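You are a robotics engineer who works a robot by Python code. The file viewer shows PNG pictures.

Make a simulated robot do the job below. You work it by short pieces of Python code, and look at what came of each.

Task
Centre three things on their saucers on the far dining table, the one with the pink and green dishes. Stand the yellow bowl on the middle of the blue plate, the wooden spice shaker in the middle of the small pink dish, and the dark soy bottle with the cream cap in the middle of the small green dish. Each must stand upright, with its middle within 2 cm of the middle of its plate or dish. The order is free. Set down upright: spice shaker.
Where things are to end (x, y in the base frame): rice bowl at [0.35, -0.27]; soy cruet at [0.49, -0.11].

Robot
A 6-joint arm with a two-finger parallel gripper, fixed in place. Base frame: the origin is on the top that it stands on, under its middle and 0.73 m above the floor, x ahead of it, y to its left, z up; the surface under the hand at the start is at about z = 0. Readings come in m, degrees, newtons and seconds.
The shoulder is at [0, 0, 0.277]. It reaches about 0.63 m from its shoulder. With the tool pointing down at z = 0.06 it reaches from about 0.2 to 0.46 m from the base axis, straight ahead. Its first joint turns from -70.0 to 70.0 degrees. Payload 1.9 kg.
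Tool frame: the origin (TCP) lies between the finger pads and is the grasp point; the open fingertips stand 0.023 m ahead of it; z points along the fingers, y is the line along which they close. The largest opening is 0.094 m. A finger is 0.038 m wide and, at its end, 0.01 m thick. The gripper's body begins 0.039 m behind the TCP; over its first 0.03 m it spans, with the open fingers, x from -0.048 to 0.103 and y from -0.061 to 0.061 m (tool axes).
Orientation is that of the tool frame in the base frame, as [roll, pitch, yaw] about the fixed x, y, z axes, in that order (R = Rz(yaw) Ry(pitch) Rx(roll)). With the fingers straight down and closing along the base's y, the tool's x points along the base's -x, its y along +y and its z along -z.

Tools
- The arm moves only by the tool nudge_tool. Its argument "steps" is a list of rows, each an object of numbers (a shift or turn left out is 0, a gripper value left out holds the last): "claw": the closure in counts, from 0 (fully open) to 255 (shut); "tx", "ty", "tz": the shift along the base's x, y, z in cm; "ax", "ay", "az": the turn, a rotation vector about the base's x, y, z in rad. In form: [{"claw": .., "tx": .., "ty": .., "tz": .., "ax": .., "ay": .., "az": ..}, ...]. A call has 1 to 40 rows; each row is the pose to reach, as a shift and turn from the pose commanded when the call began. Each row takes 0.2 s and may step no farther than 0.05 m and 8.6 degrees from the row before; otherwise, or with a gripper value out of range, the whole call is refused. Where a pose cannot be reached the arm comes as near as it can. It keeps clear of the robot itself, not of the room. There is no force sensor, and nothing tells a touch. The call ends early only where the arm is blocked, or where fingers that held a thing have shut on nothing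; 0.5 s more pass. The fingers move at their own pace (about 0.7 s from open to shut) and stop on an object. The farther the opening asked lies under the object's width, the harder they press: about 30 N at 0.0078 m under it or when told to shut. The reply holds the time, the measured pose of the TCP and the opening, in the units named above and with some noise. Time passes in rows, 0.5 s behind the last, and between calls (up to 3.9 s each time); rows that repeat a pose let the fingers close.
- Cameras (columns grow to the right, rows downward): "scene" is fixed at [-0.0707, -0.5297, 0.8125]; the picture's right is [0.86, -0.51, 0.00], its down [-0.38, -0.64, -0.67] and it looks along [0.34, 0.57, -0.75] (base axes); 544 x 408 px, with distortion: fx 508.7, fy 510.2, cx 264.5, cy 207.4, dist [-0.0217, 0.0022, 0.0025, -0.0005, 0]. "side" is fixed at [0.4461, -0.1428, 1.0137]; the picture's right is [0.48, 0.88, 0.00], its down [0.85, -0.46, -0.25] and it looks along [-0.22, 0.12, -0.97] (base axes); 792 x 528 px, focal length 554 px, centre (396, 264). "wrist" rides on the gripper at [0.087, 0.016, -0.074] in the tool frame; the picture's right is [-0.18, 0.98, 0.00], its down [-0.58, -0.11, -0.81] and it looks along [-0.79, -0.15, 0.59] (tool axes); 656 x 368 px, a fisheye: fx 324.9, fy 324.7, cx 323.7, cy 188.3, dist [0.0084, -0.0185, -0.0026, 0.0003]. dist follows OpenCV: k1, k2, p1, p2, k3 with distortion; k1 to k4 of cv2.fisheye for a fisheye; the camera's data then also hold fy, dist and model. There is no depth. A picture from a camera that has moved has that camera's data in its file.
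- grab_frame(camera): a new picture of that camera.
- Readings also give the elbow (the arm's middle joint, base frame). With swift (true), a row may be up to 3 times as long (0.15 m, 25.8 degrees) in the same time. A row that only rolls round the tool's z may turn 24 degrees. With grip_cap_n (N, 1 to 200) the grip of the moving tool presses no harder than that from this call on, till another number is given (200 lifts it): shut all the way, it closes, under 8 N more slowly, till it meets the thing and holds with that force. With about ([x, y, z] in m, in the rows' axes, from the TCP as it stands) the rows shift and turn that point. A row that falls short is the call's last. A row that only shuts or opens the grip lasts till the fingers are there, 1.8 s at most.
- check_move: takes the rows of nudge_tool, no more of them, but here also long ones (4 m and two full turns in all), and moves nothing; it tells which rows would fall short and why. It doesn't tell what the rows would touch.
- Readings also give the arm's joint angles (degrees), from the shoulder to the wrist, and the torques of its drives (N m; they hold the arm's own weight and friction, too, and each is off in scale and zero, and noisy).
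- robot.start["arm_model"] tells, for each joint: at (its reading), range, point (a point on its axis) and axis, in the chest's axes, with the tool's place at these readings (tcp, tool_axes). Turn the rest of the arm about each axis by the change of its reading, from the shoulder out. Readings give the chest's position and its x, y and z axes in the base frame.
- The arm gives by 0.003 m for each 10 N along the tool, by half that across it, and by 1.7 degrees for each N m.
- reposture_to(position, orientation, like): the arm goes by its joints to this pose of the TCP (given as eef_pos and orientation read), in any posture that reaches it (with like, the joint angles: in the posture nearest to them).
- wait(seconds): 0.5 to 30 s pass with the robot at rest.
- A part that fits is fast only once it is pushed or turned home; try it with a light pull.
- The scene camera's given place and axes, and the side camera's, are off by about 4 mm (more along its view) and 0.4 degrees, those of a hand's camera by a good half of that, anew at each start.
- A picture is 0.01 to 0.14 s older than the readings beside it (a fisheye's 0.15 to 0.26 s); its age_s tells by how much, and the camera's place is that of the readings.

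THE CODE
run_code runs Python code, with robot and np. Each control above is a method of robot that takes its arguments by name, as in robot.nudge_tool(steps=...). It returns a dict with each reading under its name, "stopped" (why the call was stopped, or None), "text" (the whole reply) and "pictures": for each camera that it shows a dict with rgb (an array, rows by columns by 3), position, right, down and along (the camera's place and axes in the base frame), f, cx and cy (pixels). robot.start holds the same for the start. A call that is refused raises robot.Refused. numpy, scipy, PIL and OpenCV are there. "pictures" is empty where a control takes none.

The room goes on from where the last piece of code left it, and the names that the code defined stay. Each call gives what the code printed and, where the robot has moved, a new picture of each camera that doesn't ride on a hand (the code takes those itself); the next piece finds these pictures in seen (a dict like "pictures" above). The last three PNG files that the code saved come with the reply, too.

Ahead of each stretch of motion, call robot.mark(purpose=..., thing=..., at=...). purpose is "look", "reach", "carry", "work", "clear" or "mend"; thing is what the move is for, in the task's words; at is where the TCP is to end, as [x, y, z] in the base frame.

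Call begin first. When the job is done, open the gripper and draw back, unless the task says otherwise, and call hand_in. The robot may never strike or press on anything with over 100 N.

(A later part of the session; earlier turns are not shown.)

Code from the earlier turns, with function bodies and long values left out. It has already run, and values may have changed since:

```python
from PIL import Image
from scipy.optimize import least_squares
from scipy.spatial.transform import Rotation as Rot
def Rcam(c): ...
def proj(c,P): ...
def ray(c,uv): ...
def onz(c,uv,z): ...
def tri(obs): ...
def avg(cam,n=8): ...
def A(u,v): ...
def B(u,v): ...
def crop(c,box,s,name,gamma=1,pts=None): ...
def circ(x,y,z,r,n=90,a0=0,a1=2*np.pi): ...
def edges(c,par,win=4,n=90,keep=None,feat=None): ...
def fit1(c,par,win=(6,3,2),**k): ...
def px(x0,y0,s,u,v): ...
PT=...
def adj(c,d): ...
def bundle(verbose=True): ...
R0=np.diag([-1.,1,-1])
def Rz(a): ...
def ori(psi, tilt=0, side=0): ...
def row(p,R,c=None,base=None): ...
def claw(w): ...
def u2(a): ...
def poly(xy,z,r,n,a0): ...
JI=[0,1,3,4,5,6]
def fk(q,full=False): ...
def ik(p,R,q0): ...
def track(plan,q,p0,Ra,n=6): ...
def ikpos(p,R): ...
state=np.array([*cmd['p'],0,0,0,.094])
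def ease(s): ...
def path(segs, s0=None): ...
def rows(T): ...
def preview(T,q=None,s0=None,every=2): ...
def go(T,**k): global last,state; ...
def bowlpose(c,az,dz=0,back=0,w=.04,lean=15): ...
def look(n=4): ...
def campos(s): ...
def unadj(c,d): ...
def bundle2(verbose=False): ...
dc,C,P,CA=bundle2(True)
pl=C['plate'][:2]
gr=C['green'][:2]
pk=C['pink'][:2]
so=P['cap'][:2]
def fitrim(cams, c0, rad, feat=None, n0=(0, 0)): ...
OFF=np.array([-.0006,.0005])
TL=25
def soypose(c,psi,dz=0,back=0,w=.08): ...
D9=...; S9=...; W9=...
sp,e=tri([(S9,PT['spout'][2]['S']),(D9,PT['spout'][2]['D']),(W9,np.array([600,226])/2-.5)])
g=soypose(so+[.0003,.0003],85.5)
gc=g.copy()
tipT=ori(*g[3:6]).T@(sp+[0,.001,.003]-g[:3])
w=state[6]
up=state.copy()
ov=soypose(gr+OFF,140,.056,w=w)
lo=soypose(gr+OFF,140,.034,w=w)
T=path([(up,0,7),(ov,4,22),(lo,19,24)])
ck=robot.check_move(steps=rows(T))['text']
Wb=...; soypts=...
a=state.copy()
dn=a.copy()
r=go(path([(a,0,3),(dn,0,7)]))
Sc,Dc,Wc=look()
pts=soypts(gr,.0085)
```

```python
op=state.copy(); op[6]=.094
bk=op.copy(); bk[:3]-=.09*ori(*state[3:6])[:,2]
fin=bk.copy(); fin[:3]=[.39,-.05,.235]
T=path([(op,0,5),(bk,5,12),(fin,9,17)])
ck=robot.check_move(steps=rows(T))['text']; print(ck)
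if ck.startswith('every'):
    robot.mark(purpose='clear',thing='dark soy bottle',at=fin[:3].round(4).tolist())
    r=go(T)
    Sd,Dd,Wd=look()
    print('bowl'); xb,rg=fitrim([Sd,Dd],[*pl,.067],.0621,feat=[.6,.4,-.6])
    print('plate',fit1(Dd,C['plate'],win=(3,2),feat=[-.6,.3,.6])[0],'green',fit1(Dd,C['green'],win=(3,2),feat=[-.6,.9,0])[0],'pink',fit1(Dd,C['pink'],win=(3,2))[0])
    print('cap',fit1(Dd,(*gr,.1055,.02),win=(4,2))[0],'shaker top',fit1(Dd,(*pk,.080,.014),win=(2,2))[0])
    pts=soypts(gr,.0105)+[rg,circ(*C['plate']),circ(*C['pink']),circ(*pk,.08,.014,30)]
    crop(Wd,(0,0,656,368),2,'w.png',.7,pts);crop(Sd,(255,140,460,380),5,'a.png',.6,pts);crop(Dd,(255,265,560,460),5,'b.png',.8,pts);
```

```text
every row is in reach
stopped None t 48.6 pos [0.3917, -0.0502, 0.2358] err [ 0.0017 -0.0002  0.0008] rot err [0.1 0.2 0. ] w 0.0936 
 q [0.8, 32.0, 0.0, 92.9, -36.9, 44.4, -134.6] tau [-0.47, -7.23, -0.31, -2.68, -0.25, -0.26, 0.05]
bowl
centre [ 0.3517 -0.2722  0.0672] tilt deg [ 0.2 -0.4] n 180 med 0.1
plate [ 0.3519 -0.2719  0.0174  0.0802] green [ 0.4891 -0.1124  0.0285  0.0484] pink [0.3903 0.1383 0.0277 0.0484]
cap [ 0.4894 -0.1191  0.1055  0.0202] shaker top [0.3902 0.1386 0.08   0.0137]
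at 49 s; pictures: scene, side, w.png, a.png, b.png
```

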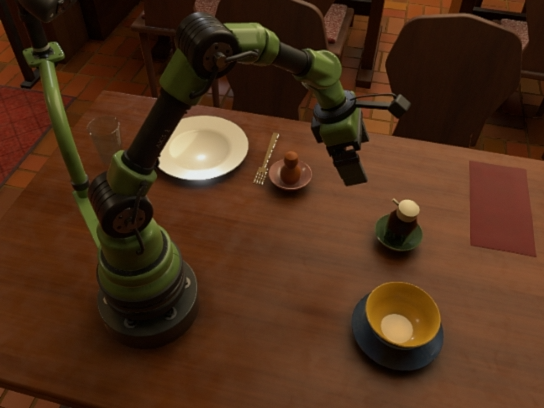

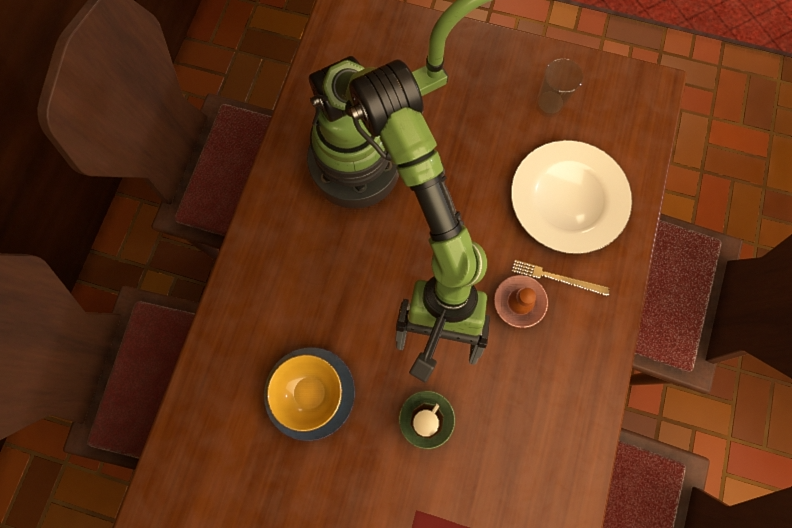

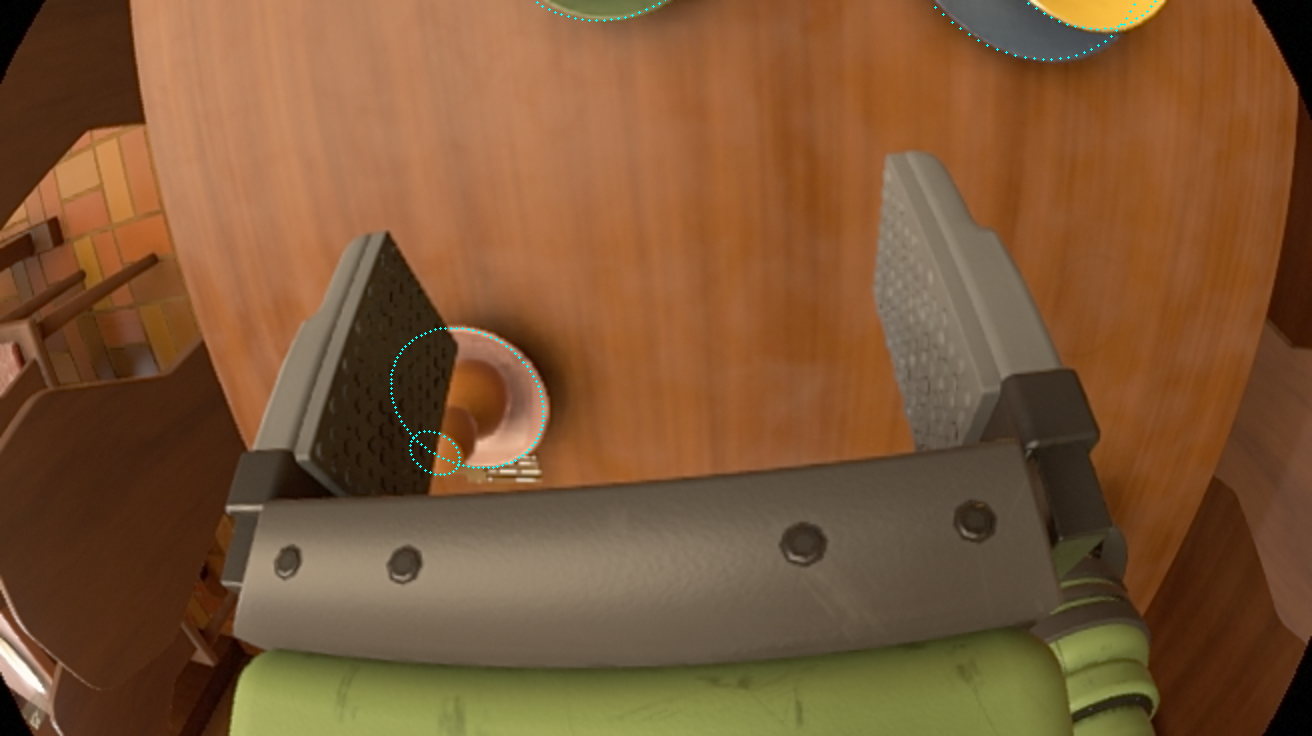

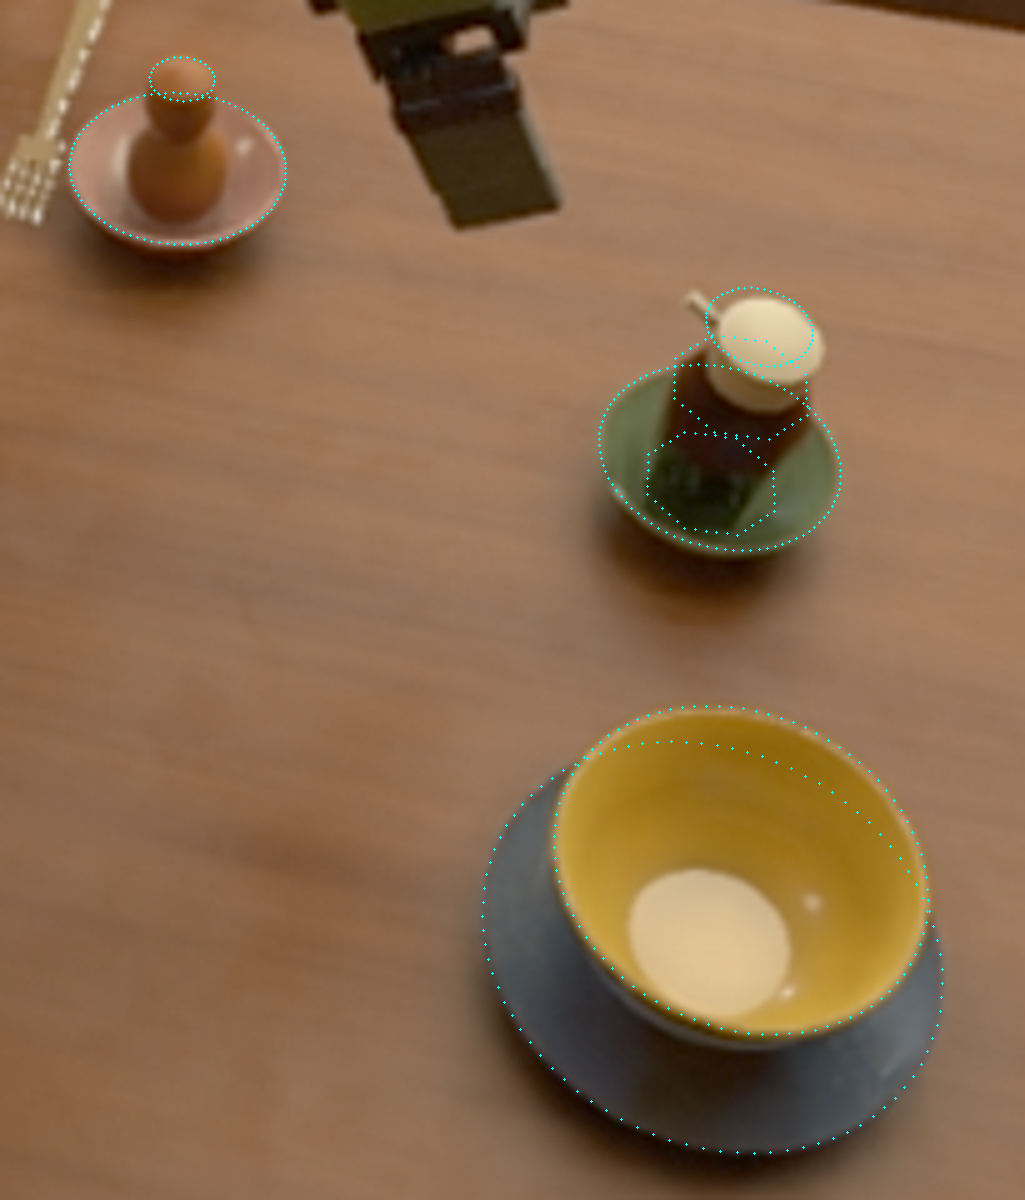

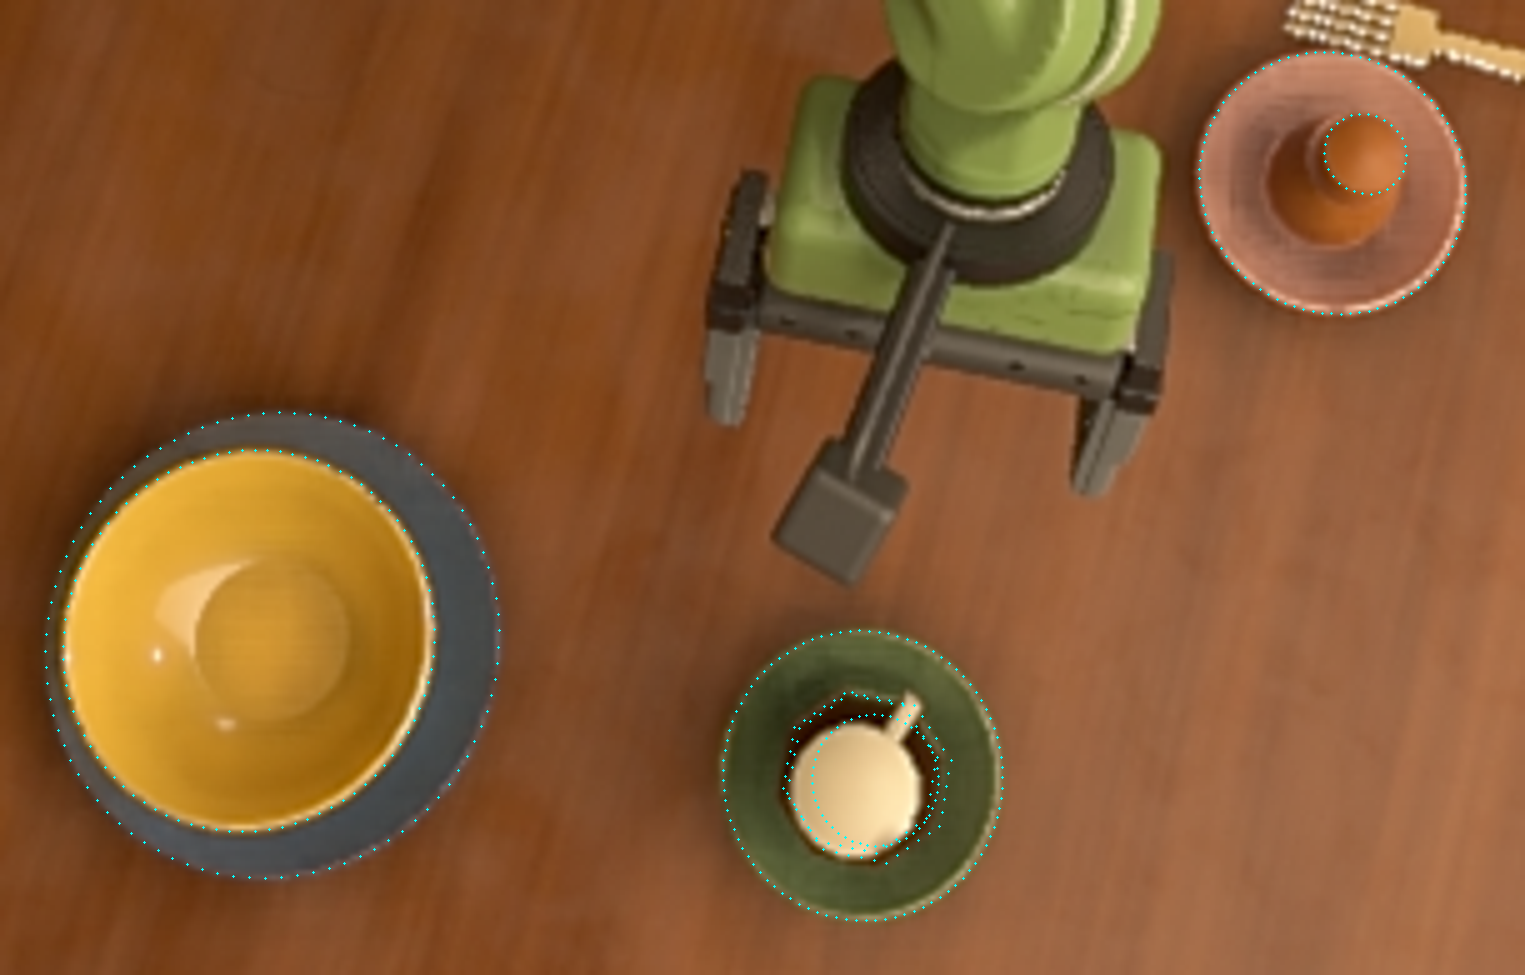

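```python
r=robot.wait(seconds=2)
Se,De,We=look(10)
capD=fit1(De,(.4894,-.1191,.1055,.02),win=(3,2))[0]; print('cap',capD)
print('dish'); xg,_=fitrim([Se,De],C['green'][:3],.0483,feat=[-.6,.9,0])
crop(Se,(368,190,430,260),16,'a.png',.45);crop(De,(395,388,460,452),16,'b.png',.55);
```

```text
cap [ 0.4894 -0.1191  0.1055  0.0202]
dish
centre [ 0.4889 -0.1125  0.0301] tilt deg [ 2.1 -3.2] n 100 med 0.1
at 51 s; pictures: scene, side, a.png, b.png
```

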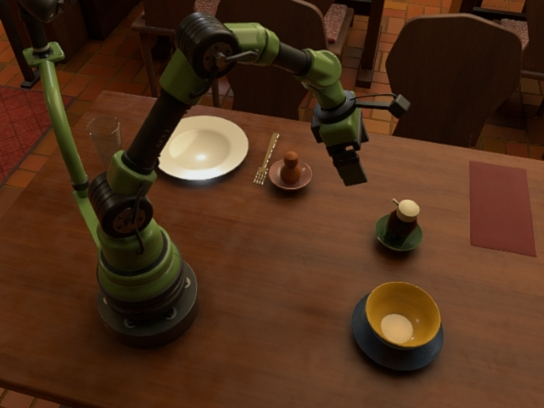

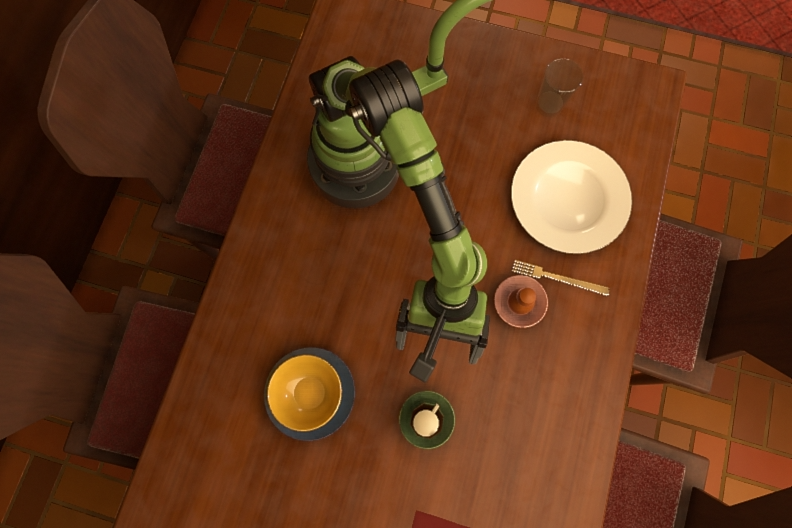

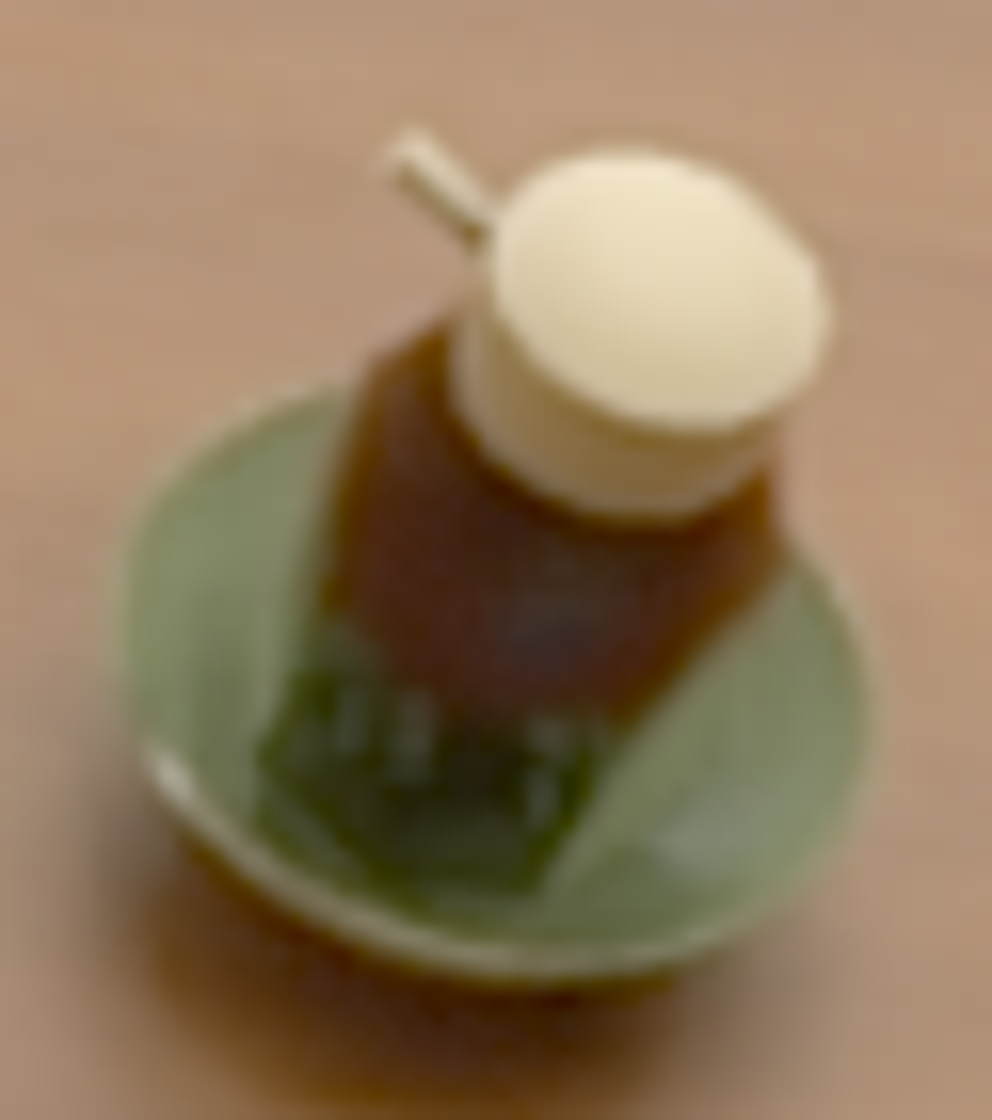

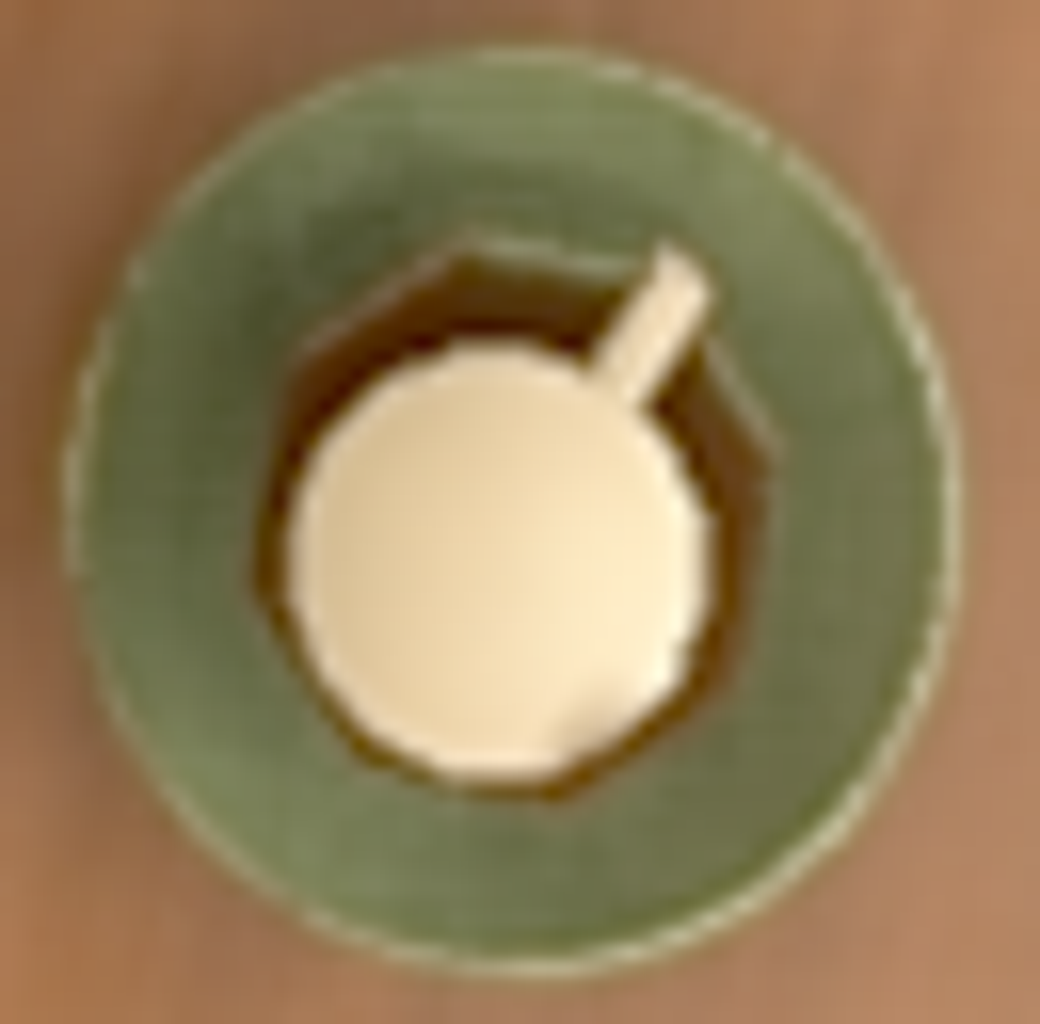

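```python
Sx=lambda u,v:px(368,190,16,u,v); Dx=lambda u,v:px(395,388,16,u,v)
def vt(k,z,r=.0275): return np.array([*(r*u2(45*k)),z])
obs=[(Se,[0,0,.0947],Sx(661,291)),(De,[0,0,.0947],Dx(497,562)),(Se,[.0348,0,.0956],Sx(402,152)),(De,[.0348,0,.0956],Dx(685,272)),
(De,vt(1,0),Dx(478,232)),(De,vt(-1,0),Dx(783,448)),(De,vt(3,.06),Dx(248,592)),(De,vt(4,.06),Dx(362,770)),(De,vt(5,.06),Dx(565,812)),(De,vt(2,.06),Dx(287,378)),(De,vt(6,.06),Dx(742,700))]
def pose(x): return Rot.from_rotvec([x[3],x[4],0]).as_matrix()@Rz(x[5])
f=lambda x:np.concatenate([proj(c,pose(x)@np.array(p)+x[:3])[0]-uv for c,p,uv in obs])
s=least_squares(f,[*gr,.011,0,0,117.5],x_scale=[.001]*3+[.01,.01,1]); x=s.x
print(x[:3],np.degrees(x[3:5]),x[5],s.fun.round(1)); print('middle',pose(x)@[0,0,.048]+x[:3])
pts=[p@pose(x).T+x[:3] for p in (poly((0,0),0,.0275,8,0),poly((0,0),.06,.0275,8,0),circ(0,0,.0947,.02,50),circ(0,0,.076,.02,50))]+[circ(.4891,-.1124,.0285,.0483)]
crop(Se,(368,190,430,260),16,'a.png',.45,pts);crop(De,(395,388,460,452),16,'b.png',.55,pts);
```

```text
[ 0.4895 -0.1093  0.0101] [6.1761 0.2415] 117.3820391917127 [ 0.2 -0.  -0.1  0.4 -0.3 -0.   0.2 -0.2  0.3  0.4 -0.2 -0.3  0.  -0.2
  0.  -0.1 -0.   0.   0.1  0.3 -0.4 -0.3]
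middle [ 0.4897 -0.1145  0.0578]
at 51 s; pictures: a.png, b.png
```

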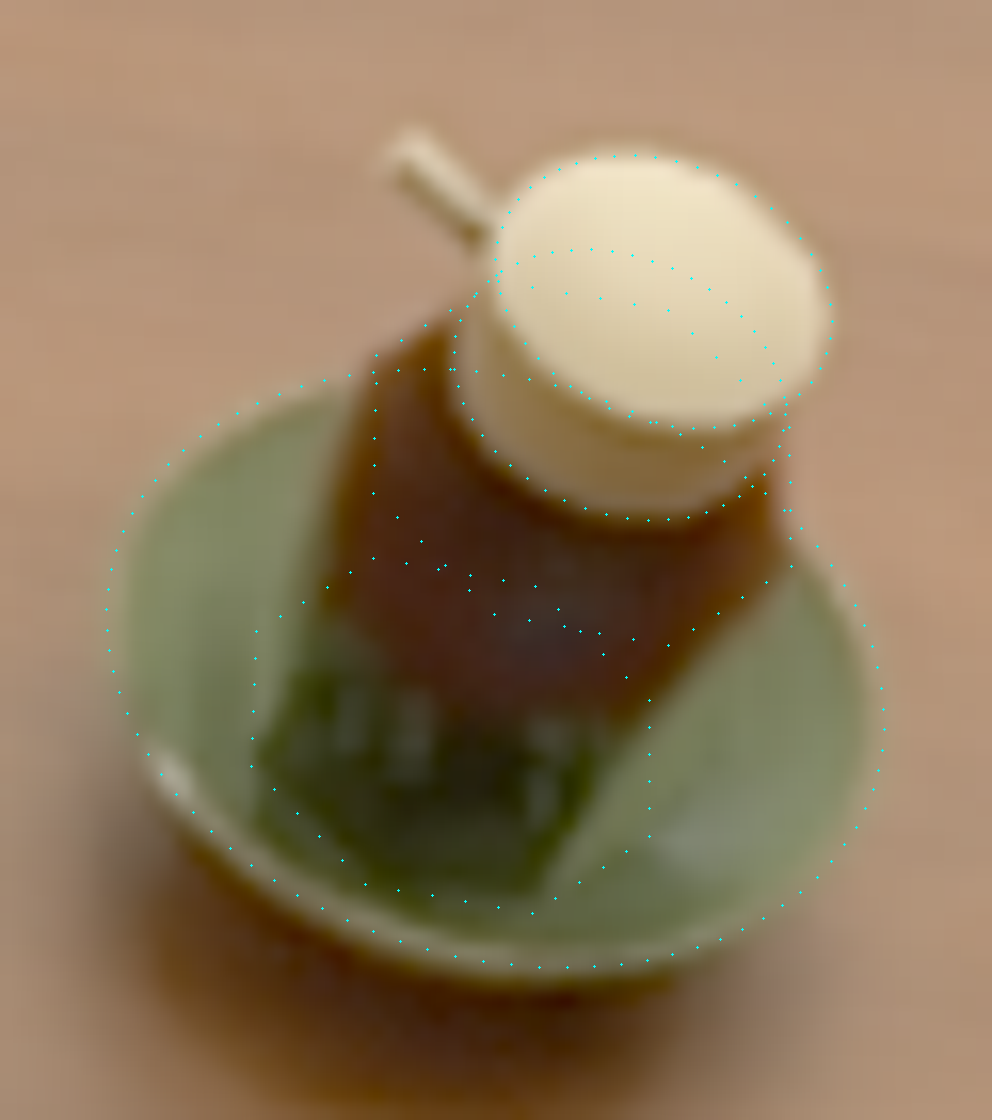

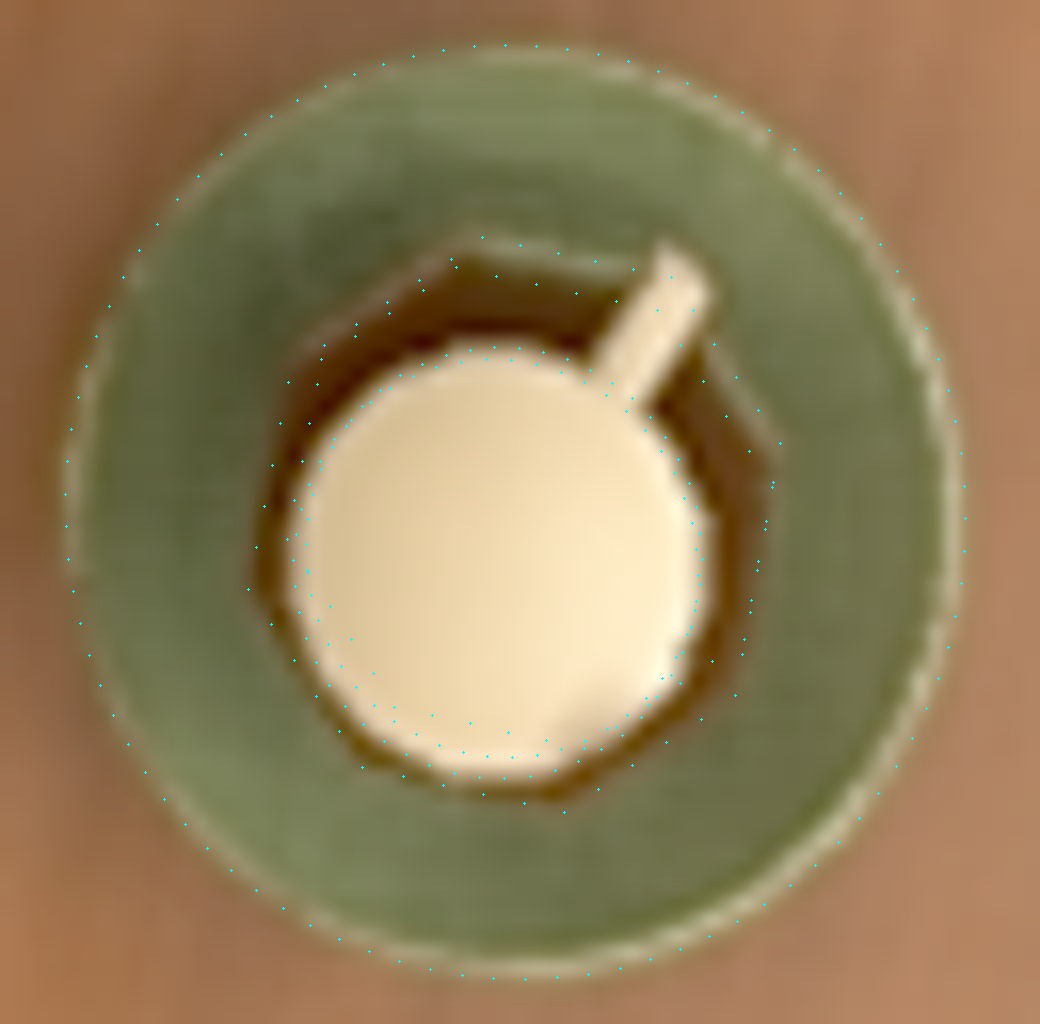

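```python
xs=x.copy()
def rel(Wx,zb):
    par,E,sd=fit1(Wx,C['green'],win=(6,3,2),feat=[-.5,.9,0],keep=lambda q:q[1]<(100 if q[0]<330 else 78))
    Q=onz(Wx,E,.0285); 
    o=least_squares(lambda p:np.linalg.norm(onz(Wx,E,p[2])[:,:2]-p[:2],axis=1)-.0481,[*par[:2],.0285],loss='cauchy',f_scale=.0005).x
    V=np.array([px(220,0,3,u-660,v) for u,v in [(903,185),(1025,165),(1127,238)]])
    Q=onz(Wx,V,zb+o[2]-.0285)
    b=least_squares(lambda p:np.concatenate([p[:2]+.0275*u2(p[2]+45*k)-Q[1-k,:2] for k in (-1,0,1)]),[*gr,-62.5])
    print('dish',par,o,len(E),'base',b.x,np.abs(b.fun).max().round(4),'base-dish',b.x[:2]-o[:2],'side',np.linalg.norm(np.diff(Q,axis=0),axis=1))
    return o,b.x,E
rel(Wb,.034); o,b,E=rel(Wc,.011)
print('cap in side at release',fit1(Dc,(*gr,.1055,.0202),win=(3,2),keep=lambda q:q[1]>423)[0])
print('dish in side', [fit1(c,C['green'],win=(3,2),feat=[-.6,.9,0])[0] for c in (D9,Dc,De)])
pts=[circ(*o,.0481),poly(b[:2],.011+o[2]-.0285,.0275,8,b[2])]
crop(Wc,(220,0,440,250),5,'w.png',.6,pts);
crop(Dc,(395,388,460,452),14,'b.png',.55,soypts([.4891,-.1124],.011));
```

```text
dish [ 0.4874 -0.1138  0.0285  0.0479] [ 0.4873 -0.1136  0.0275] 41 base [  0.487   -0.111  -62.0136] 0.0012 base-dish [-0.0003  0.0026] side [0.0221 0.0225]
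dish [ 0.4882 -0.1118  0.0285  0.0481] [ 0.4882 -0.1118  0.0285] 38 base [  0.488   -0.1111 -62.0136] 0.0009 base-dish [-0.0002  0.0007] side [0.0218 0.0222]
cap in side at release [ 0.4881 -0.1108  0.1055  0.0206]
dish in side [array([ 0.4895, -0.1122,  0.0285,  0.048 ]), array([ 0.4892, -0.111 ,  0.0285,  0.0483]), array([ 0.4891, -0.1124,  0.0285,  0.0484])]
at 51 s; pictures: w.png, b.png
```

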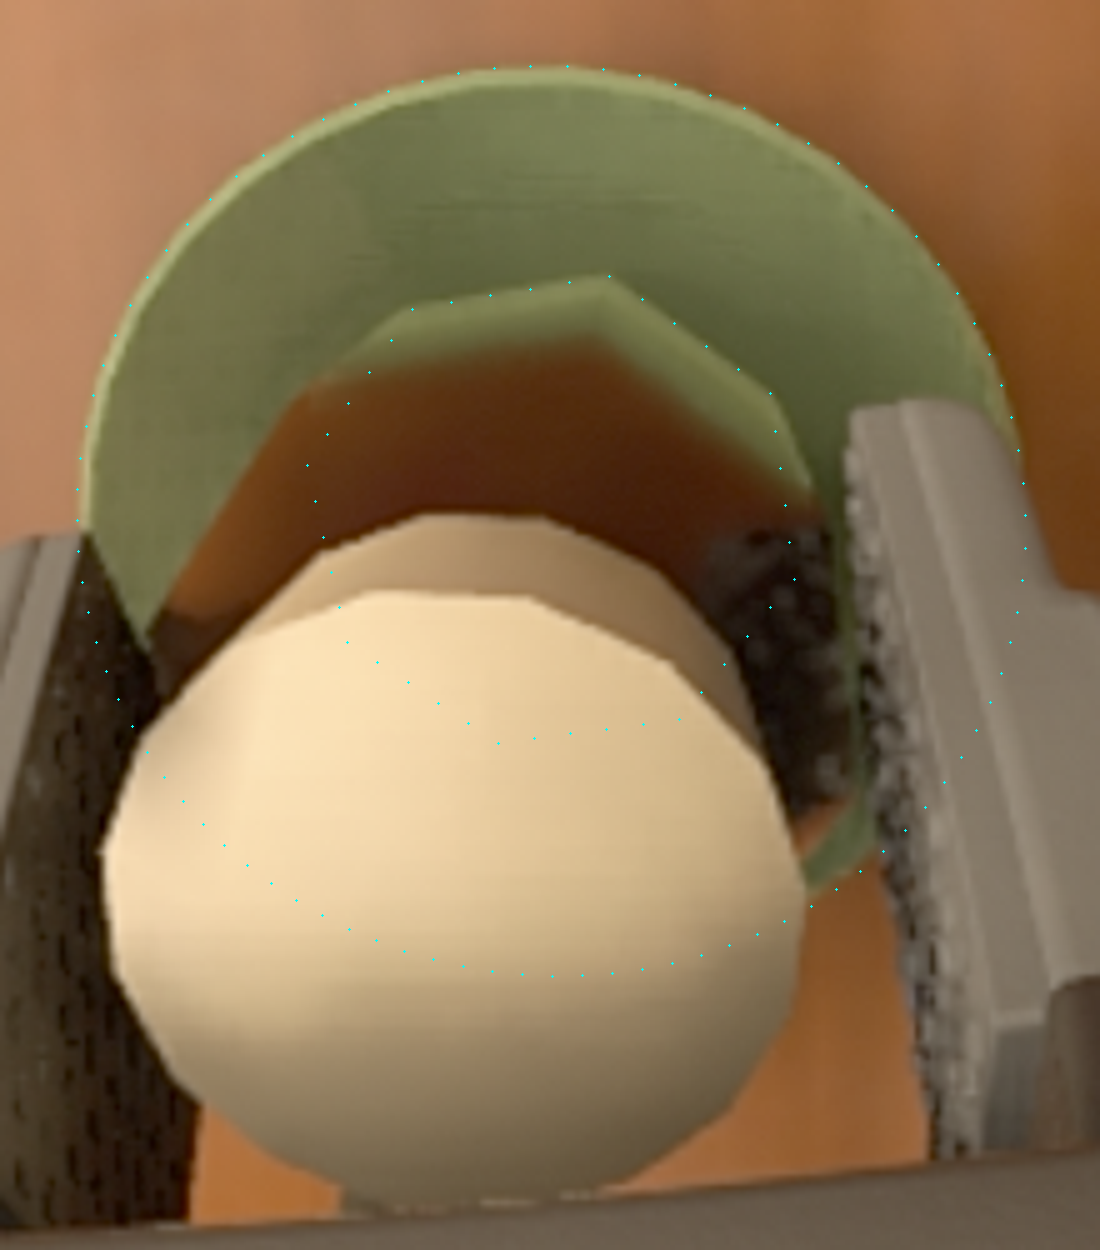

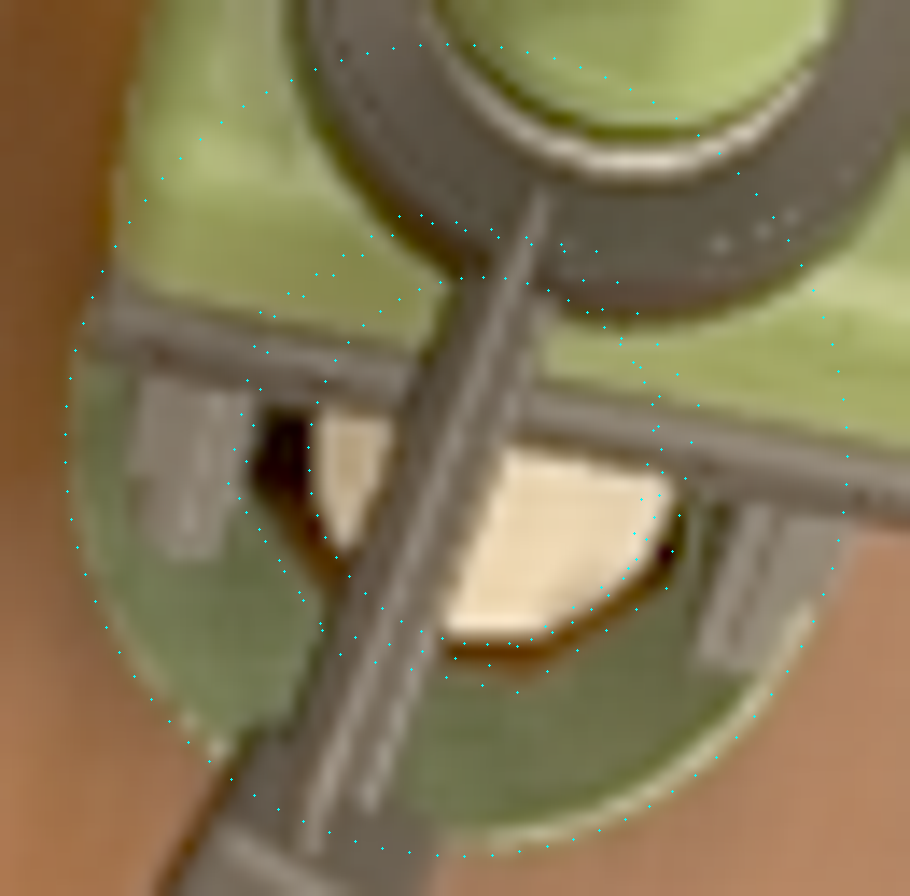

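```python
Rt=Rot.from_rotvec([xs[3],xs[4],0]).as_matrix(); HOLD=np.array([-.0055,.0025,.0735])
Rg=Rt@ori(140,-TL); e=Rot.from_matrix(Rg@R0.T).as_euler('ZYX',degrees=True)
g=np.array([*(xs[:3]+Rt@HOLD),e[0],-e[1],e[2],.08]); print(g,np.abs(ori(*g[3:6])-Rg).max())
pre=g.copy(); pre[:3]-=.09*Rg[:,2]; gc=g.copy(); gc[6]=.04
T=path([(pre,0,8),(g,6,14)]); preview(T,every=2)
ck=robot.check_move(steps=rows(T))['text']; print(ck)
if ck.startswith('every'):
    robot.mark(purpose='mend',thing='dark soy bottle',at=g[:3].round(4).tolist())
    r=go(T)
    Sf,Df,Wf=look()
    Image.fromarray(np.hstack([crop(Wb,(200,0,460,250),3,None,.6),crop(Wf,(200,0,460,250),3,None,.6)])).save('w.png')
```

```text
[  0.4843  -0.1147   0.0834 138.0961 -20.7668  -4.8903   0.08  ] 4.440892098500626e-16
2 [  0.4    -0.058   0.224 139.703 -24.339  -0.764   0.092] [   2.   35.   90.  -35.   43. -137.] 
4 [  0.423  -0.075   0.201 139.048 -22.883  -2.445   0.087] [   6.   42.   83.  -30.   42. -143.] 
6 [  0.445  -0.092   0.178 138.394 -21.428  -4.126   0.082] [   9.   50.   73.  -24.   43. -150.] 
8 [  0.46   -0.102   0.154 138.096 -20.767  -4.89    0.08 ] [  10.   57.   65.  -22.   44. -153.] 
10 [  0.47   -0.107   0.125 138.096 -20.767  -4.89    0.08 ] [  11.   63.   60.  -22.   43. -153.] 
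12 [  0.48   -0.112   0.097 138.096 -20.767  -4.89    0.08 ] [  11.   70.   52.  -21.   44. -154.] 
14 [  0.484  -0.115   0.083 138.096 -20.767  -4.89    0.08 ] [  11.   74.   48.  -21.   45. -155.] 
max step [0.0195 1.1367 4.968 ]
every row is in reach
stopped None t 53.7 pos [0.4842, -0.1144, 0.0837] err [-0.0001  0.0003  0.0003] rot err [ 0.1 -0.   0. ] w 0.0802 
 q [11.4, 73.8, 0.0, 48.1, -21.2, 44.2, -155.2] tau [-0.21, -8.75, -0.37, -3.27, -0.1, -0.34, 0.04]
at 54 s; pictures: scene, side, w.png
```

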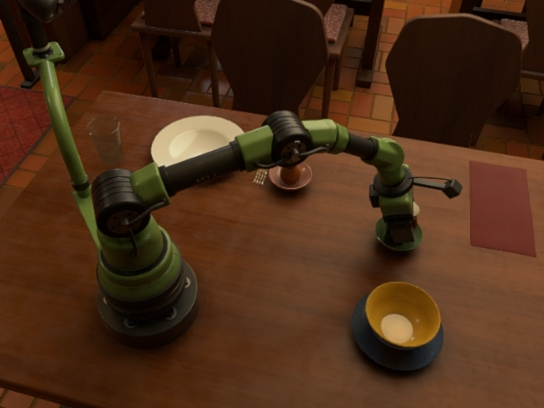

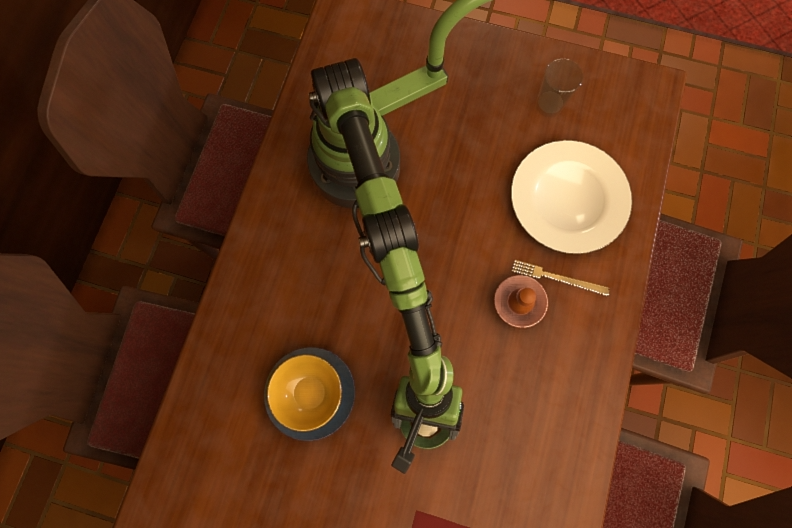

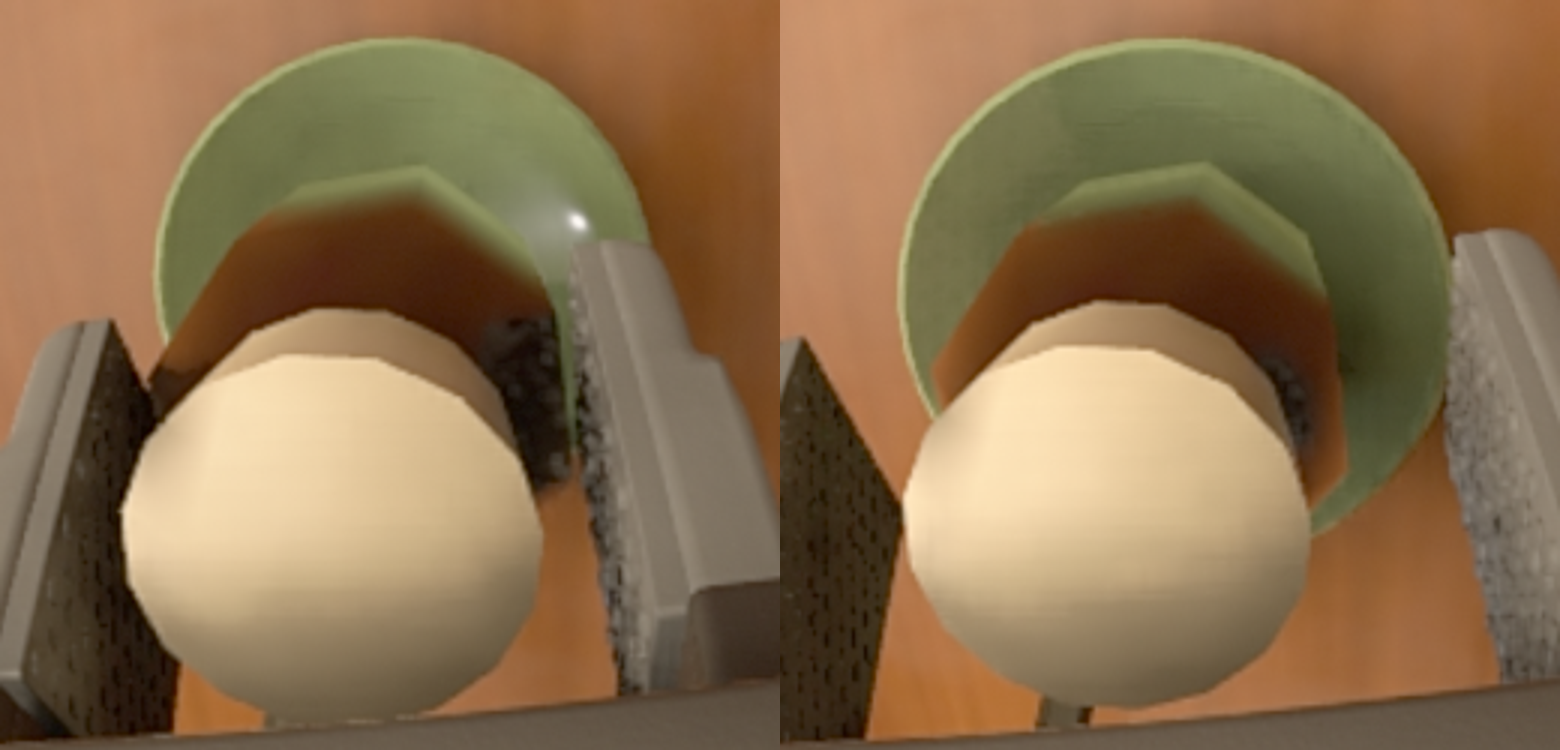

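```python
gr2=np.array([.4891,-.1124])
a=gc.copy(); a[2]=.0905
b=np.array([*(gr2+HOLD[:2]),.0905,140,-TL,0,.04])
robot.mark(purpose='mend',thing='dark soy bottle',at=b[:3].round(4).tolist())
r=go(path([(gc,0,4),(a,5,8),(b,6,11)]))
Sg,Dg,Wg=look(8)
print(fk(np.array(r['joint angles'])[JI])[0])
print('cap',fit1(Dg,(*gr2,.1115,.0202),win=(3,2),keep=lambda q:q[1]>423)[0],'dish',fit1(Dg,C['green'],win=(3,2),feat=[-.6,.9,0])[0])
crop(Wg,(220,0,440,250),5,'w.png',.6);
crop(Dg,(395,388,460,452),14,'b.png',.55,soypts(gr2,.017));crop(Sg,(368,185,430,260),13,'a.png',.45,soypts(gr2,.017));
```

```text
stopped None t 57.2 pos [0.4835, -0.1093, 0.0903] err [-0.0001  0.0006 -0.0002] rot err [-0.   0.3 -0.2] w 0.0551 
 q [8.5, 72.0, 0.0, 51.5, -32.6, 43.1, -144.7] tau [-0.39, -9.62, -0.26, -3.74, -0.39, -0.34, 0.05]
[ 0.4831 -0.1094  0.0903]
cap [ 0.4884 -0.1129  0.1115  0.0202] dish [ 0.4884 -0.112   0.0285  0.0488]
at 57 s; pictures: scene, side, w.png, b.png, a.png
```

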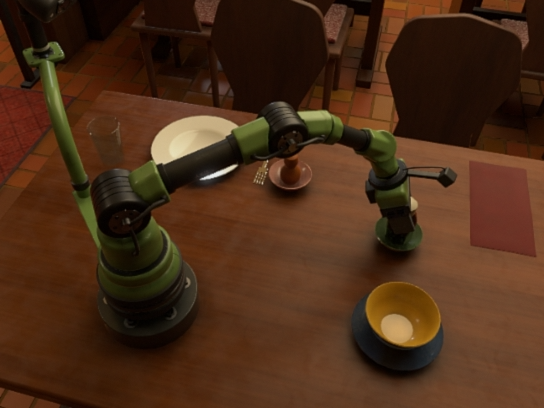

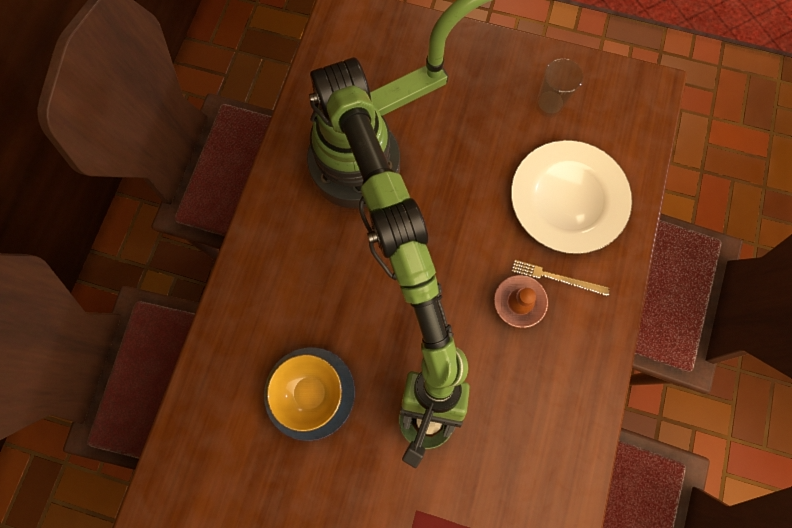

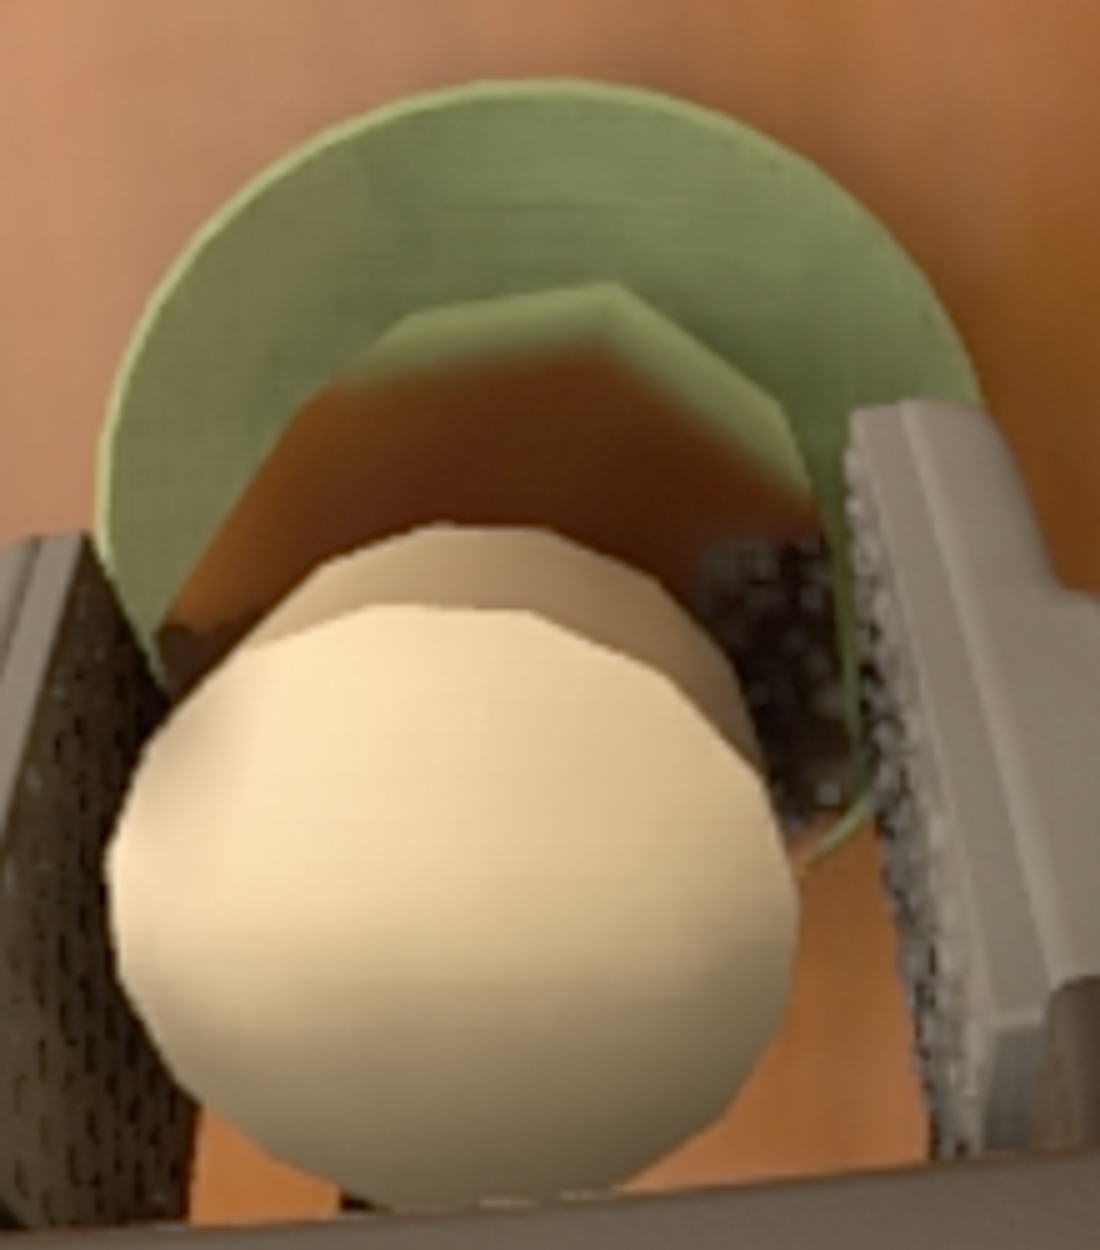

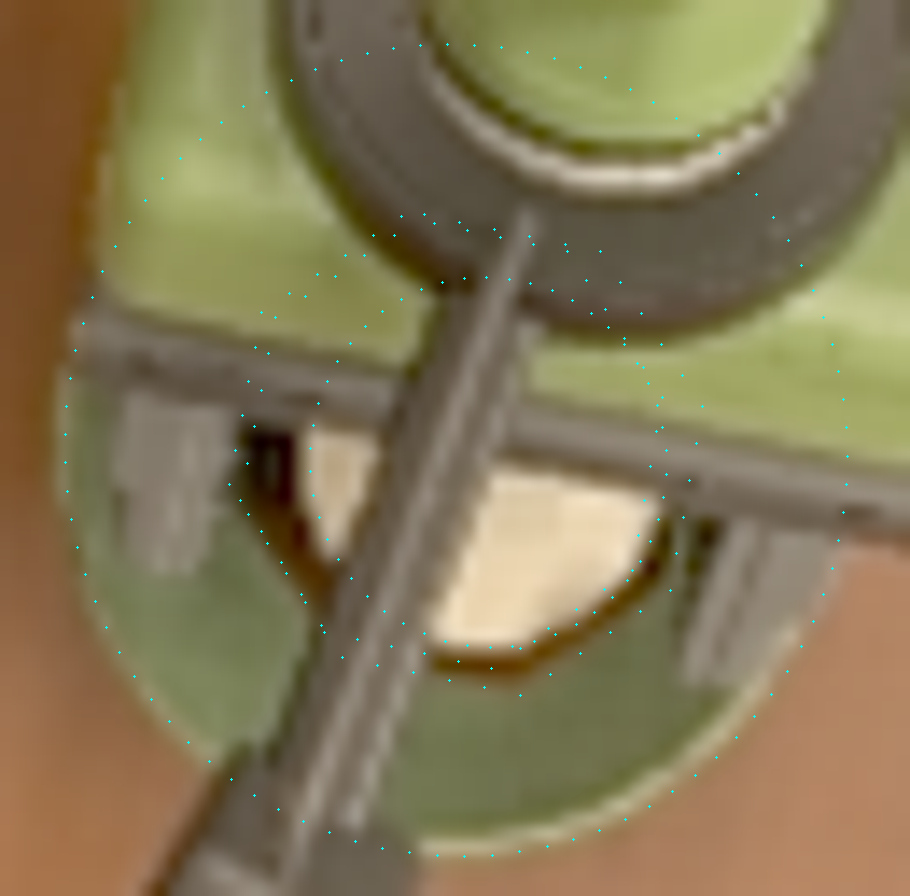

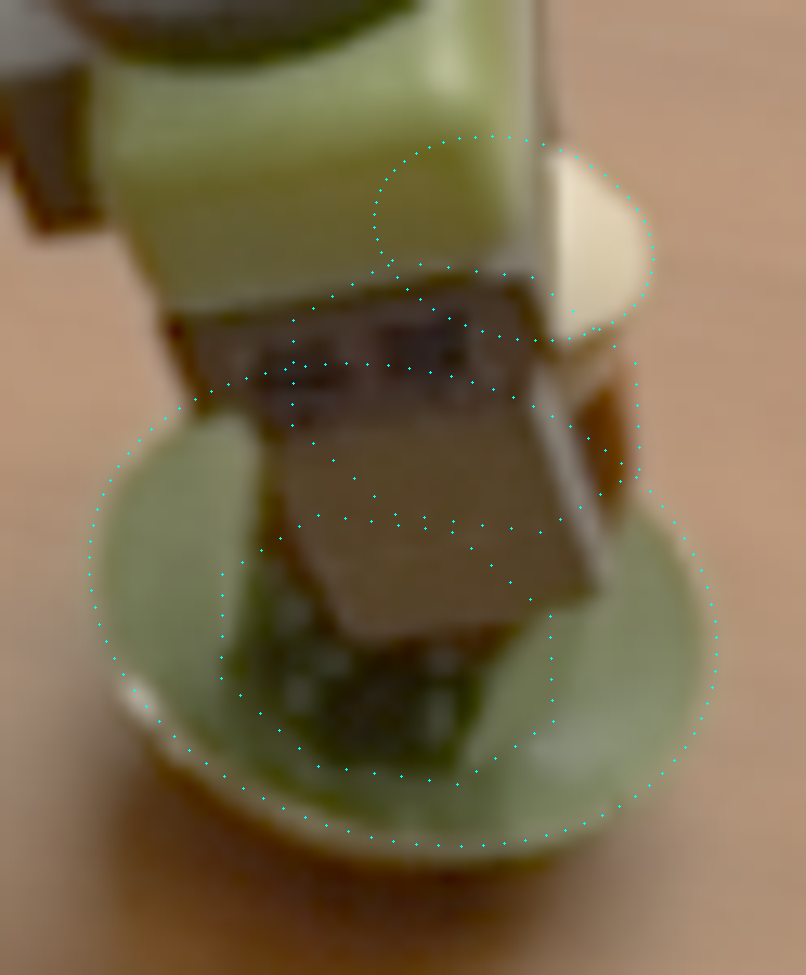

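```python
def rel2(Wx,zb,V):
    par,E,sd=fit1(Wx,C['green'],win=(6,3,2),feat=[-.5,.9,0],keep=lambda q:q[1]<(103 if q[0]<330 else 78))
    o=least_squares(lambda p:np.linalg.norm(onz(Wx,E,p[2])[:,:2]-p[:2],axis=1)-.0481,[*par[:2],.0285],loss='cauchy',f_scale=.0005).x
    Q=onz(Wx,V,zb+o[2]-.0285)
    for rr in (.0275,None):
        b=least_squares(lambda p:np.r_[np.concatenate([p[:2]+(rr or p[3])*u2(p[2]+45*k)-Q[1-k,:2] for k in (-1,0,1)]),.01*(p[3]-.0275)],[*gr,-62.5,.0275])
        print('dish',o,len(E),'base',b.x,np.abs(b.fun).max().round(4),'base-dish',b.x[:2]-o[:2])
    return o
Vg=np.array([px(220,0,5,u,v) for u,v in [(408,314),(612,281),(781,404)]])
rel2(Wg,.0168,Vg)
print('cap in wrist',fit1(Wg,(*gr2,.1115,.02),win=(8,4,3),keep=lambda q:150<q[1]<225)[0])
# check of the method on the leaning pose
Vf=np.array([px(200,0,3,u-780,v) for u,v in [(1082,182),(1205,161),(1308,234)]])
o=rel2(Wf,.0077,Vf); print('expected',xs[:2]-gr2)
```

```text
dish [ 0.4877 -0.1133  0.0284] 39 base [  0.4867  -0.1133 -62.3915   0.0275] 0.0012 base-dish [-0.001  0.   ]
dish [ 0.4877 -0.1133  0.0284] 39 base [  0.4861  -0.1121 -62.3911   0.0292] 0.0001 base-dish [-0.0016  0.0012]
cap in wrist [ 0.4874 -0.1126  0.1115  0.02  ]
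dish [ 0.488  -0.114   0.0271] 39 base [  0.4877  -0.111  -61.1832   0.0275] 0.0014 base-dish [-0.0003  0.003 ]
dish [ 0.488  -0.114   0.0271] 39 base [  0.4868  -0.1094 -61.1838   0.0297] 0.0 base-dish [-0.0012  0.0046]
expected [0.0004 0.0031]
at 57 s; pictures: none, as the robot has not moved
```

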